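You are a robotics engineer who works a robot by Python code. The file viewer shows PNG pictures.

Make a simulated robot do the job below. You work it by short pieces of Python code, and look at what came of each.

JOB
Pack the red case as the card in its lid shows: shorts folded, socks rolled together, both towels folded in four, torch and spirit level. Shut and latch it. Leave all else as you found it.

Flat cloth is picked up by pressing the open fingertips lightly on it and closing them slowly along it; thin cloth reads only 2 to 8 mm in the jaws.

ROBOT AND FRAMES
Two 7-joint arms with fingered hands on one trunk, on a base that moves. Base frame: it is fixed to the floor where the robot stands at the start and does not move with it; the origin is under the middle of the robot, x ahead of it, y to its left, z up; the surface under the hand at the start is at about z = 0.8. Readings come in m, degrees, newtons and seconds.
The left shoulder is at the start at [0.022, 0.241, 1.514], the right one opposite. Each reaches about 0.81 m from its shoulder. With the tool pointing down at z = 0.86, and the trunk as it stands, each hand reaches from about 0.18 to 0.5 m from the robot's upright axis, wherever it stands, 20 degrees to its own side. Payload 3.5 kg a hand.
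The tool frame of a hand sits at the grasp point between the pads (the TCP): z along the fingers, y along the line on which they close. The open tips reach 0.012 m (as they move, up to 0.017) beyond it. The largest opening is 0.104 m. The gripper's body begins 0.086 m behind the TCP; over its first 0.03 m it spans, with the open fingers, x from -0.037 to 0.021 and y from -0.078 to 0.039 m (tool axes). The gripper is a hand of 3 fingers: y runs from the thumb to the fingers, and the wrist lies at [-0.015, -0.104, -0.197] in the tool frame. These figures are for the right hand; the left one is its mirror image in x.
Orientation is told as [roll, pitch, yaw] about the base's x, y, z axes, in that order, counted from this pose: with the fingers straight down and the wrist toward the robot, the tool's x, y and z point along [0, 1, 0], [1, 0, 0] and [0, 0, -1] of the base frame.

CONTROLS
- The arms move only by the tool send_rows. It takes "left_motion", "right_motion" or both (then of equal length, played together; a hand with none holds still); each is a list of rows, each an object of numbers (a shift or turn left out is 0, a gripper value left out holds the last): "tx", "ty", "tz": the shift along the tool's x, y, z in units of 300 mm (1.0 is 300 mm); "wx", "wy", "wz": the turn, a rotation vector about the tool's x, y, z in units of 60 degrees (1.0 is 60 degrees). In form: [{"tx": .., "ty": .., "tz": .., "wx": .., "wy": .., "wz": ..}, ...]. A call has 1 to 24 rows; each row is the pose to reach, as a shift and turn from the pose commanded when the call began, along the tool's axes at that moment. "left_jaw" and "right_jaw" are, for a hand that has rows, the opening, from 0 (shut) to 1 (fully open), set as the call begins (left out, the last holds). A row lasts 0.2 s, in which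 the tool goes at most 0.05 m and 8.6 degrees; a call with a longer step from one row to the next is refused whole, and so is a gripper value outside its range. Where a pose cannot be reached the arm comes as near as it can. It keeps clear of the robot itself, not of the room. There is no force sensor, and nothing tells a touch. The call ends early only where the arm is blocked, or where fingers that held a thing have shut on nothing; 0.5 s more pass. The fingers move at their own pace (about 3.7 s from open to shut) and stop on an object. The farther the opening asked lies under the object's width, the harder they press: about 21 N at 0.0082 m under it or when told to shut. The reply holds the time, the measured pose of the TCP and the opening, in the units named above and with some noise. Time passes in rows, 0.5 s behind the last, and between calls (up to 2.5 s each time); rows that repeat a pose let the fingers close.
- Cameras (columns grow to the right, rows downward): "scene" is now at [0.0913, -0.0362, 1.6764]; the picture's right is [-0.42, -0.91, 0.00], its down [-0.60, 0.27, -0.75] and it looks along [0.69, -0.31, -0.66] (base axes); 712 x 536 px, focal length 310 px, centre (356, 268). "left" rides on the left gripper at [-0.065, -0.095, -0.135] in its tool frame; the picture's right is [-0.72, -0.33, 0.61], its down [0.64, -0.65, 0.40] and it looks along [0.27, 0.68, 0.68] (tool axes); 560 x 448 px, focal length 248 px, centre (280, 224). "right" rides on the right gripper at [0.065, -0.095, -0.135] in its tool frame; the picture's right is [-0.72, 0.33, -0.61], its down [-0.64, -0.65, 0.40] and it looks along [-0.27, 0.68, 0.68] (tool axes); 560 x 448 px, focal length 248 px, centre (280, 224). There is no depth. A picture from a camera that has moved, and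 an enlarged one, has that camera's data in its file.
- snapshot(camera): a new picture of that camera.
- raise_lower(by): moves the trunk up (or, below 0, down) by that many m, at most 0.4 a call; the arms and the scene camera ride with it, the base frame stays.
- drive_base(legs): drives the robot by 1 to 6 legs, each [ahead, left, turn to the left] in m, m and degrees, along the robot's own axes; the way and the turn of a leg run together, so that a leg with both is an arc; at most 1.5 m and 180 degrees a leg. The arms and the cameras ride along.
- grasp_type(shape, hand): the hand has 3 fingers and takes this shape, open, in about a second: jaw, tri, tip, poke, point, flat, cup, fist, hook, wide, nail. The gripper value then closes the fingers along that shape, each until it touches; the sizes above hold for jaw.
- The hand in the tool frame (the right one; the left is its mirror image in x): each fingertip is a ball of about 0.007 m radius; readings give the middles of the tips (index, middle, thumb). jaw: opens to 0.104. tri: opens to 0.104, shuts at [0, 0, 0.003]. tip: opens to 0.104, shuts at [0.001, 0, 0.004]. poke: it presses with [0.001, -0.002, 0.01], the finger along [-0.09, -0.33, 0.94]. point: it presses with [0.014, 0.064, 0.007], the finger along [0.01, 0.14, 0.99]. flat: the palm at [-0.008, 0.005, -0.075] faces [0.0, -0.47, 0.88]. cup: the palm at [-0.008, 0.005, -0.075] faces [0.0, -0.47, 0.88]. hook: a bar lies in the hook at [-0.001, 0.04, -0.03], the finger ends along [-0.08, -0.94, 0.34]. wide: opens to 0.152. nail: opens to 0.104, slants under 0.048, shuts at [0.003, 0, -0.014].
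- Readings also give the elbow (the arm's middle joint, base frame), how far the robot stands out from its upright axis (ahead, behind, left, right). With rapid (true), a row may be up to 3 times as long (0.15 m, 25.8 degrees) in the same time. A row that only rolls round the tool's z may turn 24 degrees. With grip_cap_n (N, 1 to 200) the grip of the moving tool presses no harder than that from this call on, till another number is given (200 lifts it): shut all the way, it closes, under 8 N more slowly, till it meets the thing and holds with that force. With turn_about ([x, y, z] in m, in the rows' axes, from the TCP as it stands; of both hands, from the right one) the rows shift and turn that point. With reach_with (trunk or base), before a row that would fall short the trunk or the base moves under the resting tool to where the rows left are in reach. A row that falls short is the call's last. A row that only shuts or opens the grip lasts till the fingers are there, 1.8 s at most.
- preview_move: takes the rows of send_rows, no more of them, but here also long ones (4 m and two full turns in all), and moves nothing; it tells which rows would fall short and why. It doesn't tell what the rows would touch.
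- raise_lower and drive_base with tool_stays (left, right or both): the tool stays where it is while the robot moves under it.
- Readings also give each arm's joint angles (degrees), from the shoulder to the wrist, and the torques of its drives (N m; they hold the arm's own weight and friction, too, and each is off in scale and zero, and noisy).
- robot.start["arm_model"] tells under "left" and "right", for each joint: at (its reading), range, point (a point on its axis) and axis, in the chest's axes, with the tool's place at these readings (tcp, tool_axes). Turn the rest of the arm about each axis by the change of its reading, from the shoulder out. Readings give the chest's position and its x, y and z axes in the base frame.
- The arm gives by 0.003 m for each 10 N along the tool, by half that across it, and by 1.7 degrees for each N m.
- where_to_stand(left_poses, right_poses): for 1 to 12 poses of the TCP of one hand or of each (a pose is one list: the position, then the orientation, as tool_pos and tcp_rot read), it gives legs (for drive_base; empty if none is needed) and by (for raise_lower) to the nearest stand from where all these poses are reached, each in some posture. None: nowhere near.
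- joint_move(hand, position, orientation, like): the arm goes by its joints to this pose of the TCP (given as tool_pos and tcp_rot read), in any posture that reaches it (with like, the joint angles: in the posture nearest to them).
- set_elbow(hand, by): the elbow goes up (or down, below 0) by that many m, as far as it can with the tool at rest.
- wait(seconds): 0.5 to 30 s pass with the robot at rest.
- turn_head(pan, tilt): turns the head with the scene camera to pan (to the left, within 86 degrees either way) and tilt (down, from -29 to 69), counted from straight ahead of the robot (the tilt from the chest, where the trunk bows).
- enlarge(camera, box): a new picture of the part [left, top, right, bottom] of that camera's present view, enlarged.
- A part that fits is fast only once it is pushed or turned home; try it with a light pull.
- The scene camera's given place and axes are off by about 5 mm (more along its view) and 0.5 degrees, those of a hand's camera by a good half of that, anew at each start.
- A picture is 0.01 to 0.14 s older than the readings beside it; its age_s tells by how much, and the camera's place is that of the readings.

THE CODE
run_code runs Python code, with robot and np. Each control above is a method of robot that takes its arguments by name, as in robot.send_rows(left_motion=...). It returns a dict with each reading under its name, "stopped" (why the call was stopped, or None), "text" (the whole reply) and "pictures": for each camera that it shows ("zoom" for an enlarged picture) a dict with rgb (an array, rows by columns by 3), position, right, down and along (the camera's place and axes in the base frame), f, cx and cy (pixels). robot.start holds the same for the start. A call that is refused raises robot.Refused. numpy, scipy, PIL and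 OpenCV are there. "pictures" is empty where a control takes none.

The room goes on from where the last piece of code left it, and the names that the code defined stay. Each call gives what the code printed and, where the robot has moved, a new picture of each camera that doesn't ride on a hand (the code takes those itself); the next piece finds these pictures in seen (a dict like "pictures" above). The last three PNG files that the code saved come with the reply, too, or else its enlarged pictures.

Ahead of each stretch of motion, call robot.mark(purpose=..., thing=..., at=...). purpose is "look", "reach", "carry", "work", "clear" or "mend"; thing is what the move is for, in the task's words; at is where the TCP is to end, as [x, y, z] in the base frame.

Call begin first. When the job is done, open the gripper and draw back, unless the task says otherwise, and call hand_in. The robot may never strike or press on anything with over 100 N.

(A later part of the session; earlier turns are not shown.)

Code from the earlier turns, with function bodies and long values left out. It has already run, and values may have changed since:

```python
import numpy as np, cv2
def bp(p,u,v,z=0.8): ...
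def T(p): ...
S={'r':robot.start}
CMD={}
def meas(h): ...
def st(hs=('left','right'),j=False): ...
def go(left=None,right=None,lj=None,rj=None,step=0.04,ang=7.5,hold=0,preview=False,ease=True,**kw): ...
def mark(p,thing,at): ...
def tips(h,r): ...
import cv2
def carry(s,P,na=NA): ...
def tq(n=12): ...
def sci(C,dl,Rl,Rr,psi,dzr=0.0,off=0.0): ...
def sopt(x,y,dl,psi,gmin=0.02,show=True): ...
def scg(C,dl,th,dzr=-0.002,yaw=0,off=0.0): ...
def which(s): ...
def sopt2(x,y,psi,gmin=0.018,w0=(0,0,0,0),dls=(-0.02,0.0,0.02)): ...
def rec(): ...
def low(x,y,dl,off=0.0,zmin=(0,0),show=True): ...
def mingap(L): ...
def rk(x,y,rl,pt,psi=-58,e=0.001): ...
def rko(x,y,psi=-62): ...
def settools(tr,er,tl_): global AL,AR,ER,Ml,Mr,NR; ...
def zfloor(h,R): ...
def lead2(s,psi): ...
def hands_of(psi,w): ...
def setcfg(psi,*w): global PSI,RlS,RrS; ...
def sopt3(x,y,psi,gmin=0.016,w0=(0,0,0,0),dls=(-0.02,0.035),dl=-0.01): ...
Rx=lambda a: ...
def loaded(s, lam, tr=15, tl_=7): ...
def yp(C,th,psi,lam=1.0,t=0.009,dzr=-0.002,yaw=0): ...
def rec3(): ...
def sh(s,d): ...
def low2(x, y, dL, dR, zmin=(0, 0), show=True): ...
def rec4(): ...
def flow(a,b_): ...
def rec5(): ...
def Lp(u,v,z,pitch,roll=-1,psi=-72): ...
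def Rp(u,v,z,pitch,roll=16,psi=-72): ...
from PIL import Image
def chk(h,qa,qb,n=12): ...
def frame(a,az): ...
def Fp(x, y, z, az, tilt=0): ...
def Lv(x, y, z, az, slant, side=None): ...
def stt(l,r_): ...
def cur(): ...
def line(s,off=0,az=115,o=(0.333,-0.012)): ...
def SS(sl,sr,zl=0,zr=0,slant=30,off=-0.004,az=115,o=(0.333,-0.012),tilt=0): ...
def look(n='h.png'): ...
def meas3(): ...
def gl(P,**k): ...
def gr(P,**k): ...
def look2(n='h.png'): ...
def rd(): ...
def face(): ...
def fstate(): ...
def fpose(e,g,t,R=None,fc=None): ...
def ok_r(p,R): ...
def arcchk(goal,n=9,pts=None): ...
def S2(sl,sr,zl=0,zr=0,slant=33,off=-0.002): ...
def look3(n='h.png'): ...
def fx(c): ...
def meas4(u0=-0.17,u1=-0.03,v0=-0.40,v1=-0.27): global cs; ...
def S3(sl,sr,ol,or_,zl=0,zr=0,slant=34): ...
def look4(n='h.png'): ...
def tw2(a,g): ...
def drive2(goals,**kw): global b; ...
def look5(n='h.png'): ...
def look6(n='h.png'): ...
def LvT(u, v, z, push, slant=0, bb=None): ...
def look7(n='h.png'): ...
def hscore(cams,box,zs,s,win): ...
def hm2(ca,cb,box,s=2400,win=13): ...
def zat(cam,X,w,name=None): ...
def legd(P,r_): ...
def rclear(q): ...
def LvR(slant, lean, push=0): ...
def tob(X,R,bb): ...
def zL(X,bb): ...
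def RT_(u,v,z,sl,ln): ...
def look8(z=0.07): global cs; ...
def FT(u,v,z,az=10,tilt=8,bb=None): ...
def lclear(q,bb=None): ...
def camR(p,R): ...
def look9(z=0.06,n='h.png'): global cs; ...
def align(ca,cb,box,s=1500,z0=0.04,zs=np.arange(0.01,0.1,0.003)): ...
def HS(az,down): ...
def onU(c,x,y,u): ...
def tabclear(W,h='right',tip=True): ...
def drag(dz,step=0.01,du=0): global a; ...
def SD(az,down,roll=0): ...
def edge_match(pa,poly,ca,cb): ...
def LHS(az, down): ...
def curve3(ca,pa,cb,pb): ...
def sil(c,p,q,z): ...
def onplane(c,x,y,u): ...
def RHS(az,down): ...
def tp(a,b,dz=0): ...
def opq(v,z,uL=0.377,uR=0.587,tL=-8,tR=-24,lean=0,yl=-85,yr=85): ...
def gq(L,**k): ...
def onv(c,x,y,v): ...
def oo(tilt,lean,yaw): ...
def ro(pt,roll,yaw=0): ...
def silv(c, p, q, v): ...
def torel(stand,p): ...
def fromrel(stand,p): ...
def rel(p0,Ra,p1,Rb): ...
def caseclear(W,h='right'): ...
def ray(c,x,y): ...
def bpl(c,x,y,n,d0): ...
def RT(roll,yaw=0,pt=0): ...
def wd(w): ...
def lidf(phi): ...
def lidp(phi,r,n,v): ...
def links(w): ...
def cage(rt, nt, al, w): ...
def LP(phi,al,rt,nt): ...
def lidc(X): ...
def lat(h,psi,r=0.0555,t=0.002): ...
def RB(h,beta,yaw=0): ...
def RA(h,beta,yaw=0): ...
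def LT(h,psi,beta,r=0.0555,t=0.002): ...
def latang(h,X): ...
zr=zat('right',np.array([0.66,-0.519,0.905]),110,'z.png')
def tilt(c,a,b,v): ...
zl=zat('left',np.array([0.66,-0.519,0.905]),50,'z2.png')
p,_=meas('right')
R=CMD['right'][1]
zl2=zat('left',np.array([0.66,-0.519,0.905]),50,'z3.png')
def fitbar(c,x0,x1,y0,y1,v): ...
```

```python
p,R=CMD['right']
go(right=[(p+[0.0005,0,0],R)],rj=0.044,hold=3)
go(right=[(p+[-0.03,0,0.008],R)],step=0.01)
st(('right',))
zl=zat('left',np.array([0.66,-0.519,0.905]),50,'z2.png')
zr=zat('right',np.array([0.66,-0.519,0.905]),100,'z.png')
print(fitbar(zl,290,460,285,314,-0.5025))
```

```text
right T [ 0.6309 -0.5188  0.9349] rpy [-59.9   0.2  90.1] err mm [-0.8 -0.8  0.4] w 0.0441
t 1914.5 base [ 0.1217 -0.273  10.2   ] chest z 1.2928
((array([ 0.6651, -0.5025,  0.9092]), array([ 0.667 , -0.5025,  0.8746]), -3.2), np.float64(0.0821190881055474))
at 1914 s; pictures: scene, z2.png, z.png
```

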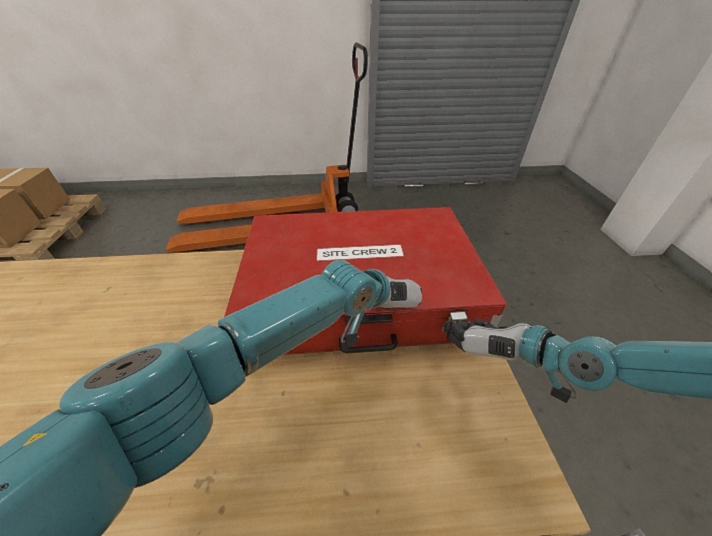

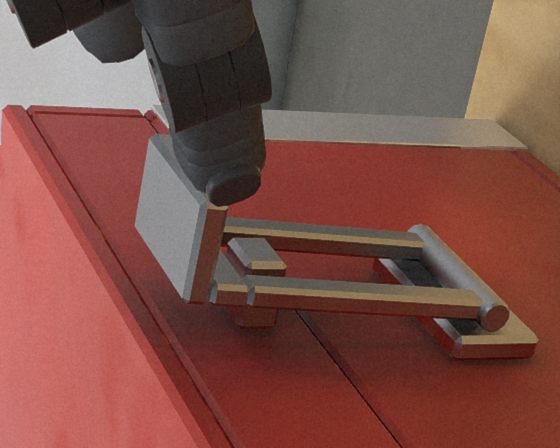

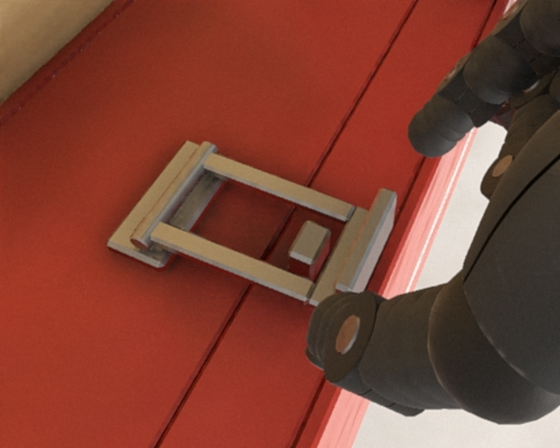

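```python
mark('work','right latch',(0.661,-0.518,0.917))
Rp=RB('right',24)
def BP(u,z_=0.916): return (np.array([u,-0.518,z_])-0.003*Rp[:,2],Rp)
go(right=[BP(0.638,0.920),BP(0.648)],rj=0.015,step=0.003,hold=2)
print(S['r']['right_fingertips'])
go(right=[BP(0.6645)],step=0.003,hold=1)
st(j=True); print(tips('right',S['r']))
zl=zat('left',np.array([0.66,-0.519,0.905]),50,'z2.png')
zr=zat('right',np.array([0.66,-0.519,0.905]),100,'z.png')
print(fitbar(zl,330,460,288,318,-0.5025))
```

```text
[[0.0007, 0.014, 0.0045], [-0.0096, -0.004, -0.047], [-0.0004, -0.0156, 0.0025]]
left T [ 0.7018 -0.3861  0.9458] rpy [ 40.4  -0.5 -90. ] err mm [-0.2 -1.1  7.3] w 0.0336
   q [66.4, -16.7, -82.8, 41.9, 62.1, -27.5, -55.5] tq [6.99, -2.07, 0.8, 0.72, 0.38, -0.95, 0.18] elbow [ 0.3905 -0.092   1.164 ]
right T [ 0.6548 -0.517   0.9169] rpy [-65.7  -0.1  90.6] err mm [-7.   1.  -0.3] w 0.0149
   q [44.6, 73.0, -89.1, 101.4, 84.0, 23.1, -92.3] tq [13.56, 9.91, 10.8, -1.16, 0.3, 1.3, -0.13] elbow [ 0.3339 -0.7595  1.204 ]
t 1919.0 base [ 0.1216 -0.273  10.2   ] chest z 1.2925
[[ 0.6571 -0.5042  0.9154]
 [ 0.6159 -0.5215  0.945 ]
 [ 0.6574 -0.5326  0.9162]]
((array([ 0.6678, -0.5025,  0.9008]), array([ 0.6676, -0.5025,  0.8743]), 0.4), np.float64(0.09718311956524853))
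at 1919 s; pictures: scene, z2.png, z.png
```

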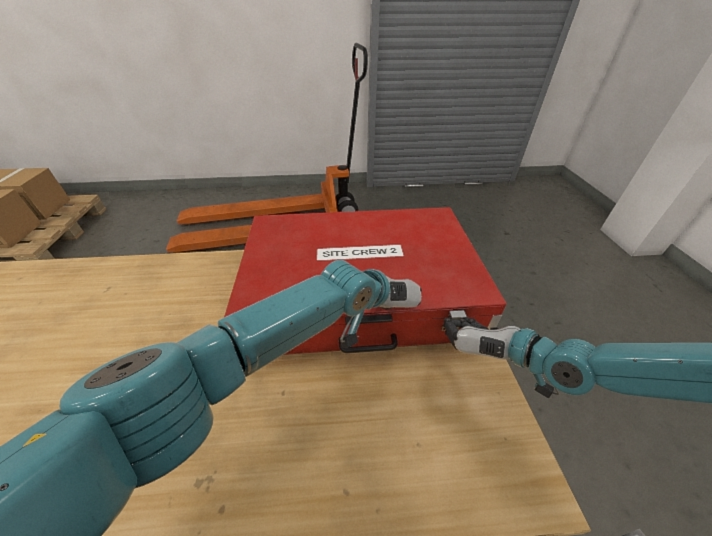

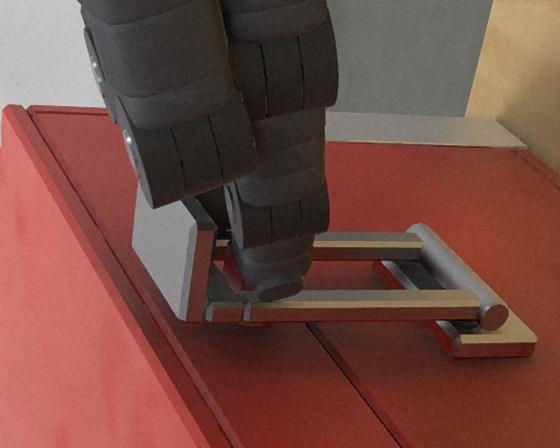

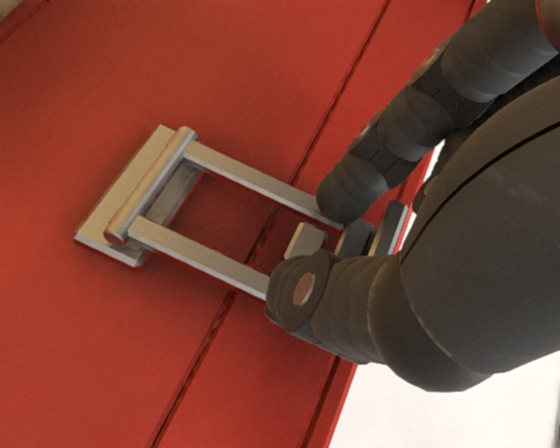

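```python
mark('clear','right latch',(0.60,-0.519,0.94))
go(right=[BP(0.645),BP(0.61,0.935)],step=0.012)
zl=zat('left',np.array([0.66,-0.519,0.905]),50,'z2.png')
print(fitbar(zl,300,460,288,318,-0.5025))
zr=zat('right',np.array([0.66,-0.519,0.905]),80,'z.png')
sL=zat('scene',np.array([0.66,-0.139,0.90]),28,'z3.png')
```

```text
((array([ 0.6677, -0.5025,  0.9059]), array([ 0.6675, -0.5025,  0.8735]), 0.4), np.float64(0.0948119558825179))
at 1921 s; pictures: scene, z2.png, z.png, z3.png
```

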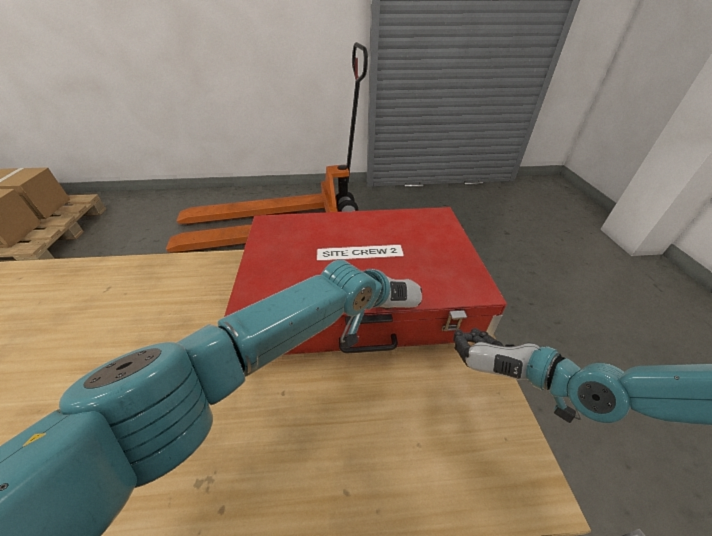

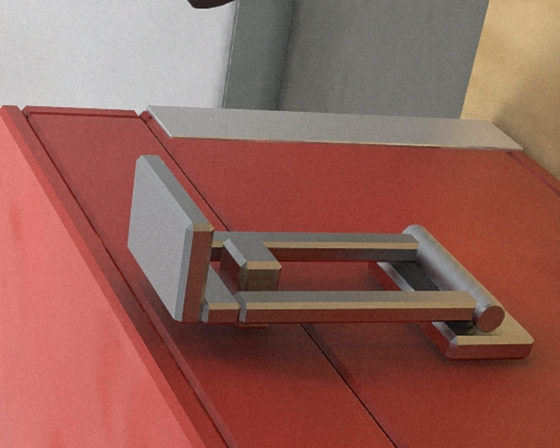

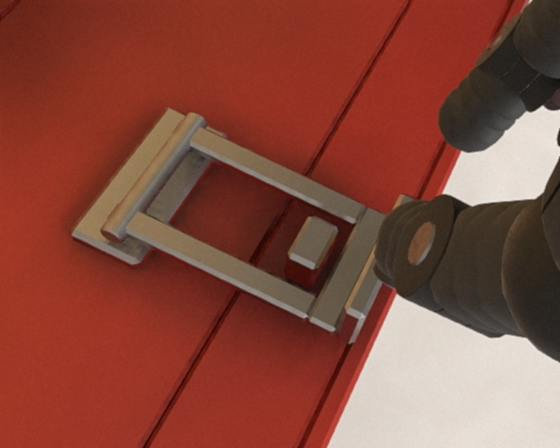

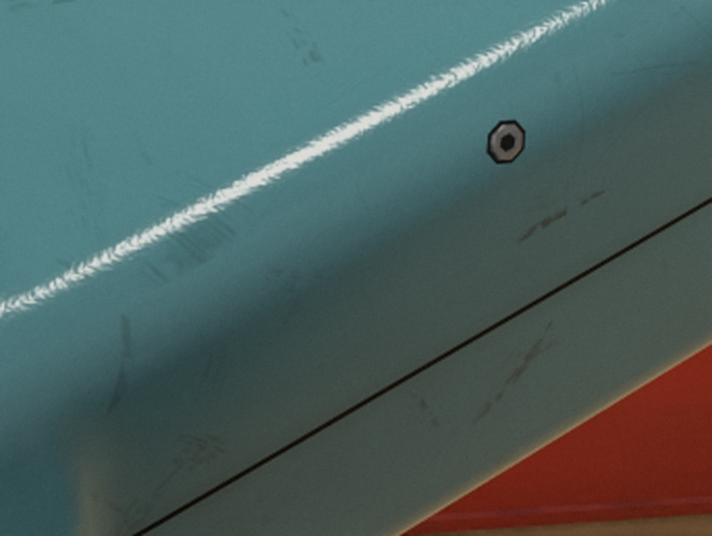

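```python
mark('clear','red case',(0.56,-0.02,1.03))
WL=[((0.695,-0.38,0.975),RB('left',50)),((0.63,-0.22,1.02),RB('left',58)),((0.57,-0.04,1.02),RB('left',68,8))]
WR=[((0.595,-0.518,0.945),RB('right',30)),((0.575,-0.515,0.975),RB('right',42,-5)),((0.56,-0.51,1.0),RB('right',55,-10))]
pv=go(left=WL,right=WR,preview=True); print(pv)
if 'every row' in pv:
    go(left=WL,right=WR,lj=0.10,rj=0.10,step=0.025,ang=5,hold=1)
    st()
    zl=zat('left',np.array([0.66,-0.139,0.90]),47,'z2.png')
    zc=zat('scene',np.array([0.72,-0.33,0.89]),175,'z.png')
    sL=zat('scene',np.array([0.66,-0.139,0.90]),28,'z3.png')
```

```text
every row is in reach
left T [ 0.5702 -0.0398  1.0207] rpy [ 21.9   0.1 -82. ] err mm [0.2 0.2 0.7] w 0.097
right T [ 0.5601 -0.5103  0.9996] rpy [-35.1   0.1  80.1] err mm [ 0.1 -0.3 -0.4] w 0.0953
t 1927.0 base [ 0.1217 -0.273  10.2   ] chest z 1.2926
at 1927 s; pictures: scene, z2.png, z.png, z3.png
```

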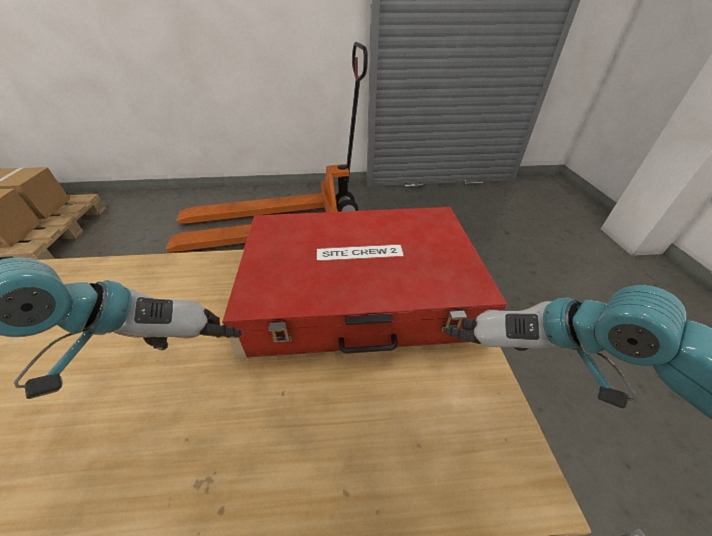

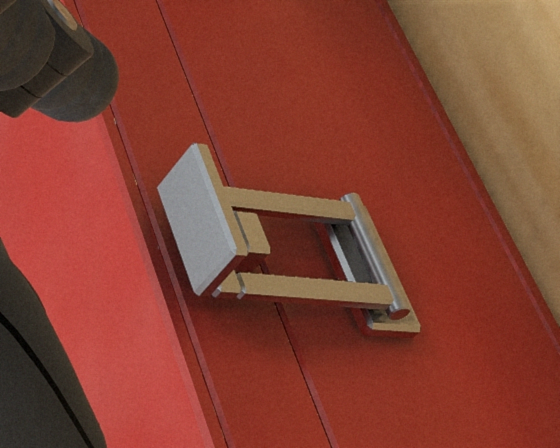

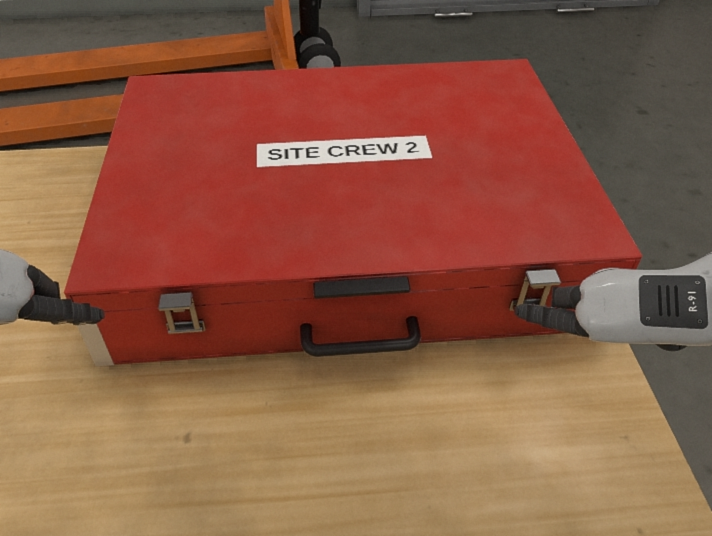

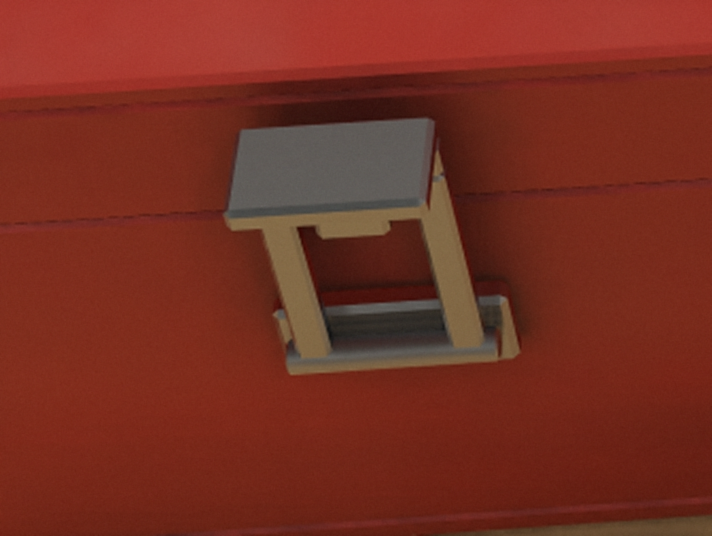

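```python
print('left latch',fitbar(zl,255,385,284,314,-0.123))
zr=zat('right',np.array([0.66,-0.139,0.90]),47,'z.png')
print('case corners',bp(zc,66,293,0.937),bp(zc,640,258,0.937),bp(zc,528,59,0.937),bp(zc,129,76,0.937))
st()
```

```text
left latch ((array([ 0.6667, -0.123 ,  0.9106]), array([ 0.6663, -0.123 ,  0.8697]), 0.5), np.float64(0.07892265060328078))
case corners [ 0.6702 -0.03    0.937 ] [ 0.6737 -0.6253  0.937 ] [ 1.078  -0.6272  0.937 ] [ 1.0736 -0.0242  0.937 ]
left T [ 0.5702 -0.0398  1.0207] rpy [ 21.9   0.1 -82. ] err mm [0.2 0.2 0.7] w 0.097
right T [ 0.5601 -0.5103  0.9996] rpy [-35.1   0.1  80.1] err mm [ 0.1 -0.3 -0.4] w 0.0953
t 1927.0 base [ 0.1217 -0.273  10.2   ] chest z 1.2926
at 1927 s; pictures: z.png
```

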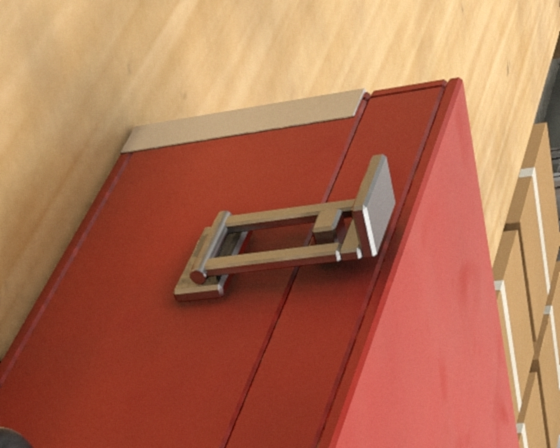

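Request:
hand_in()

```text
Handed in.
```

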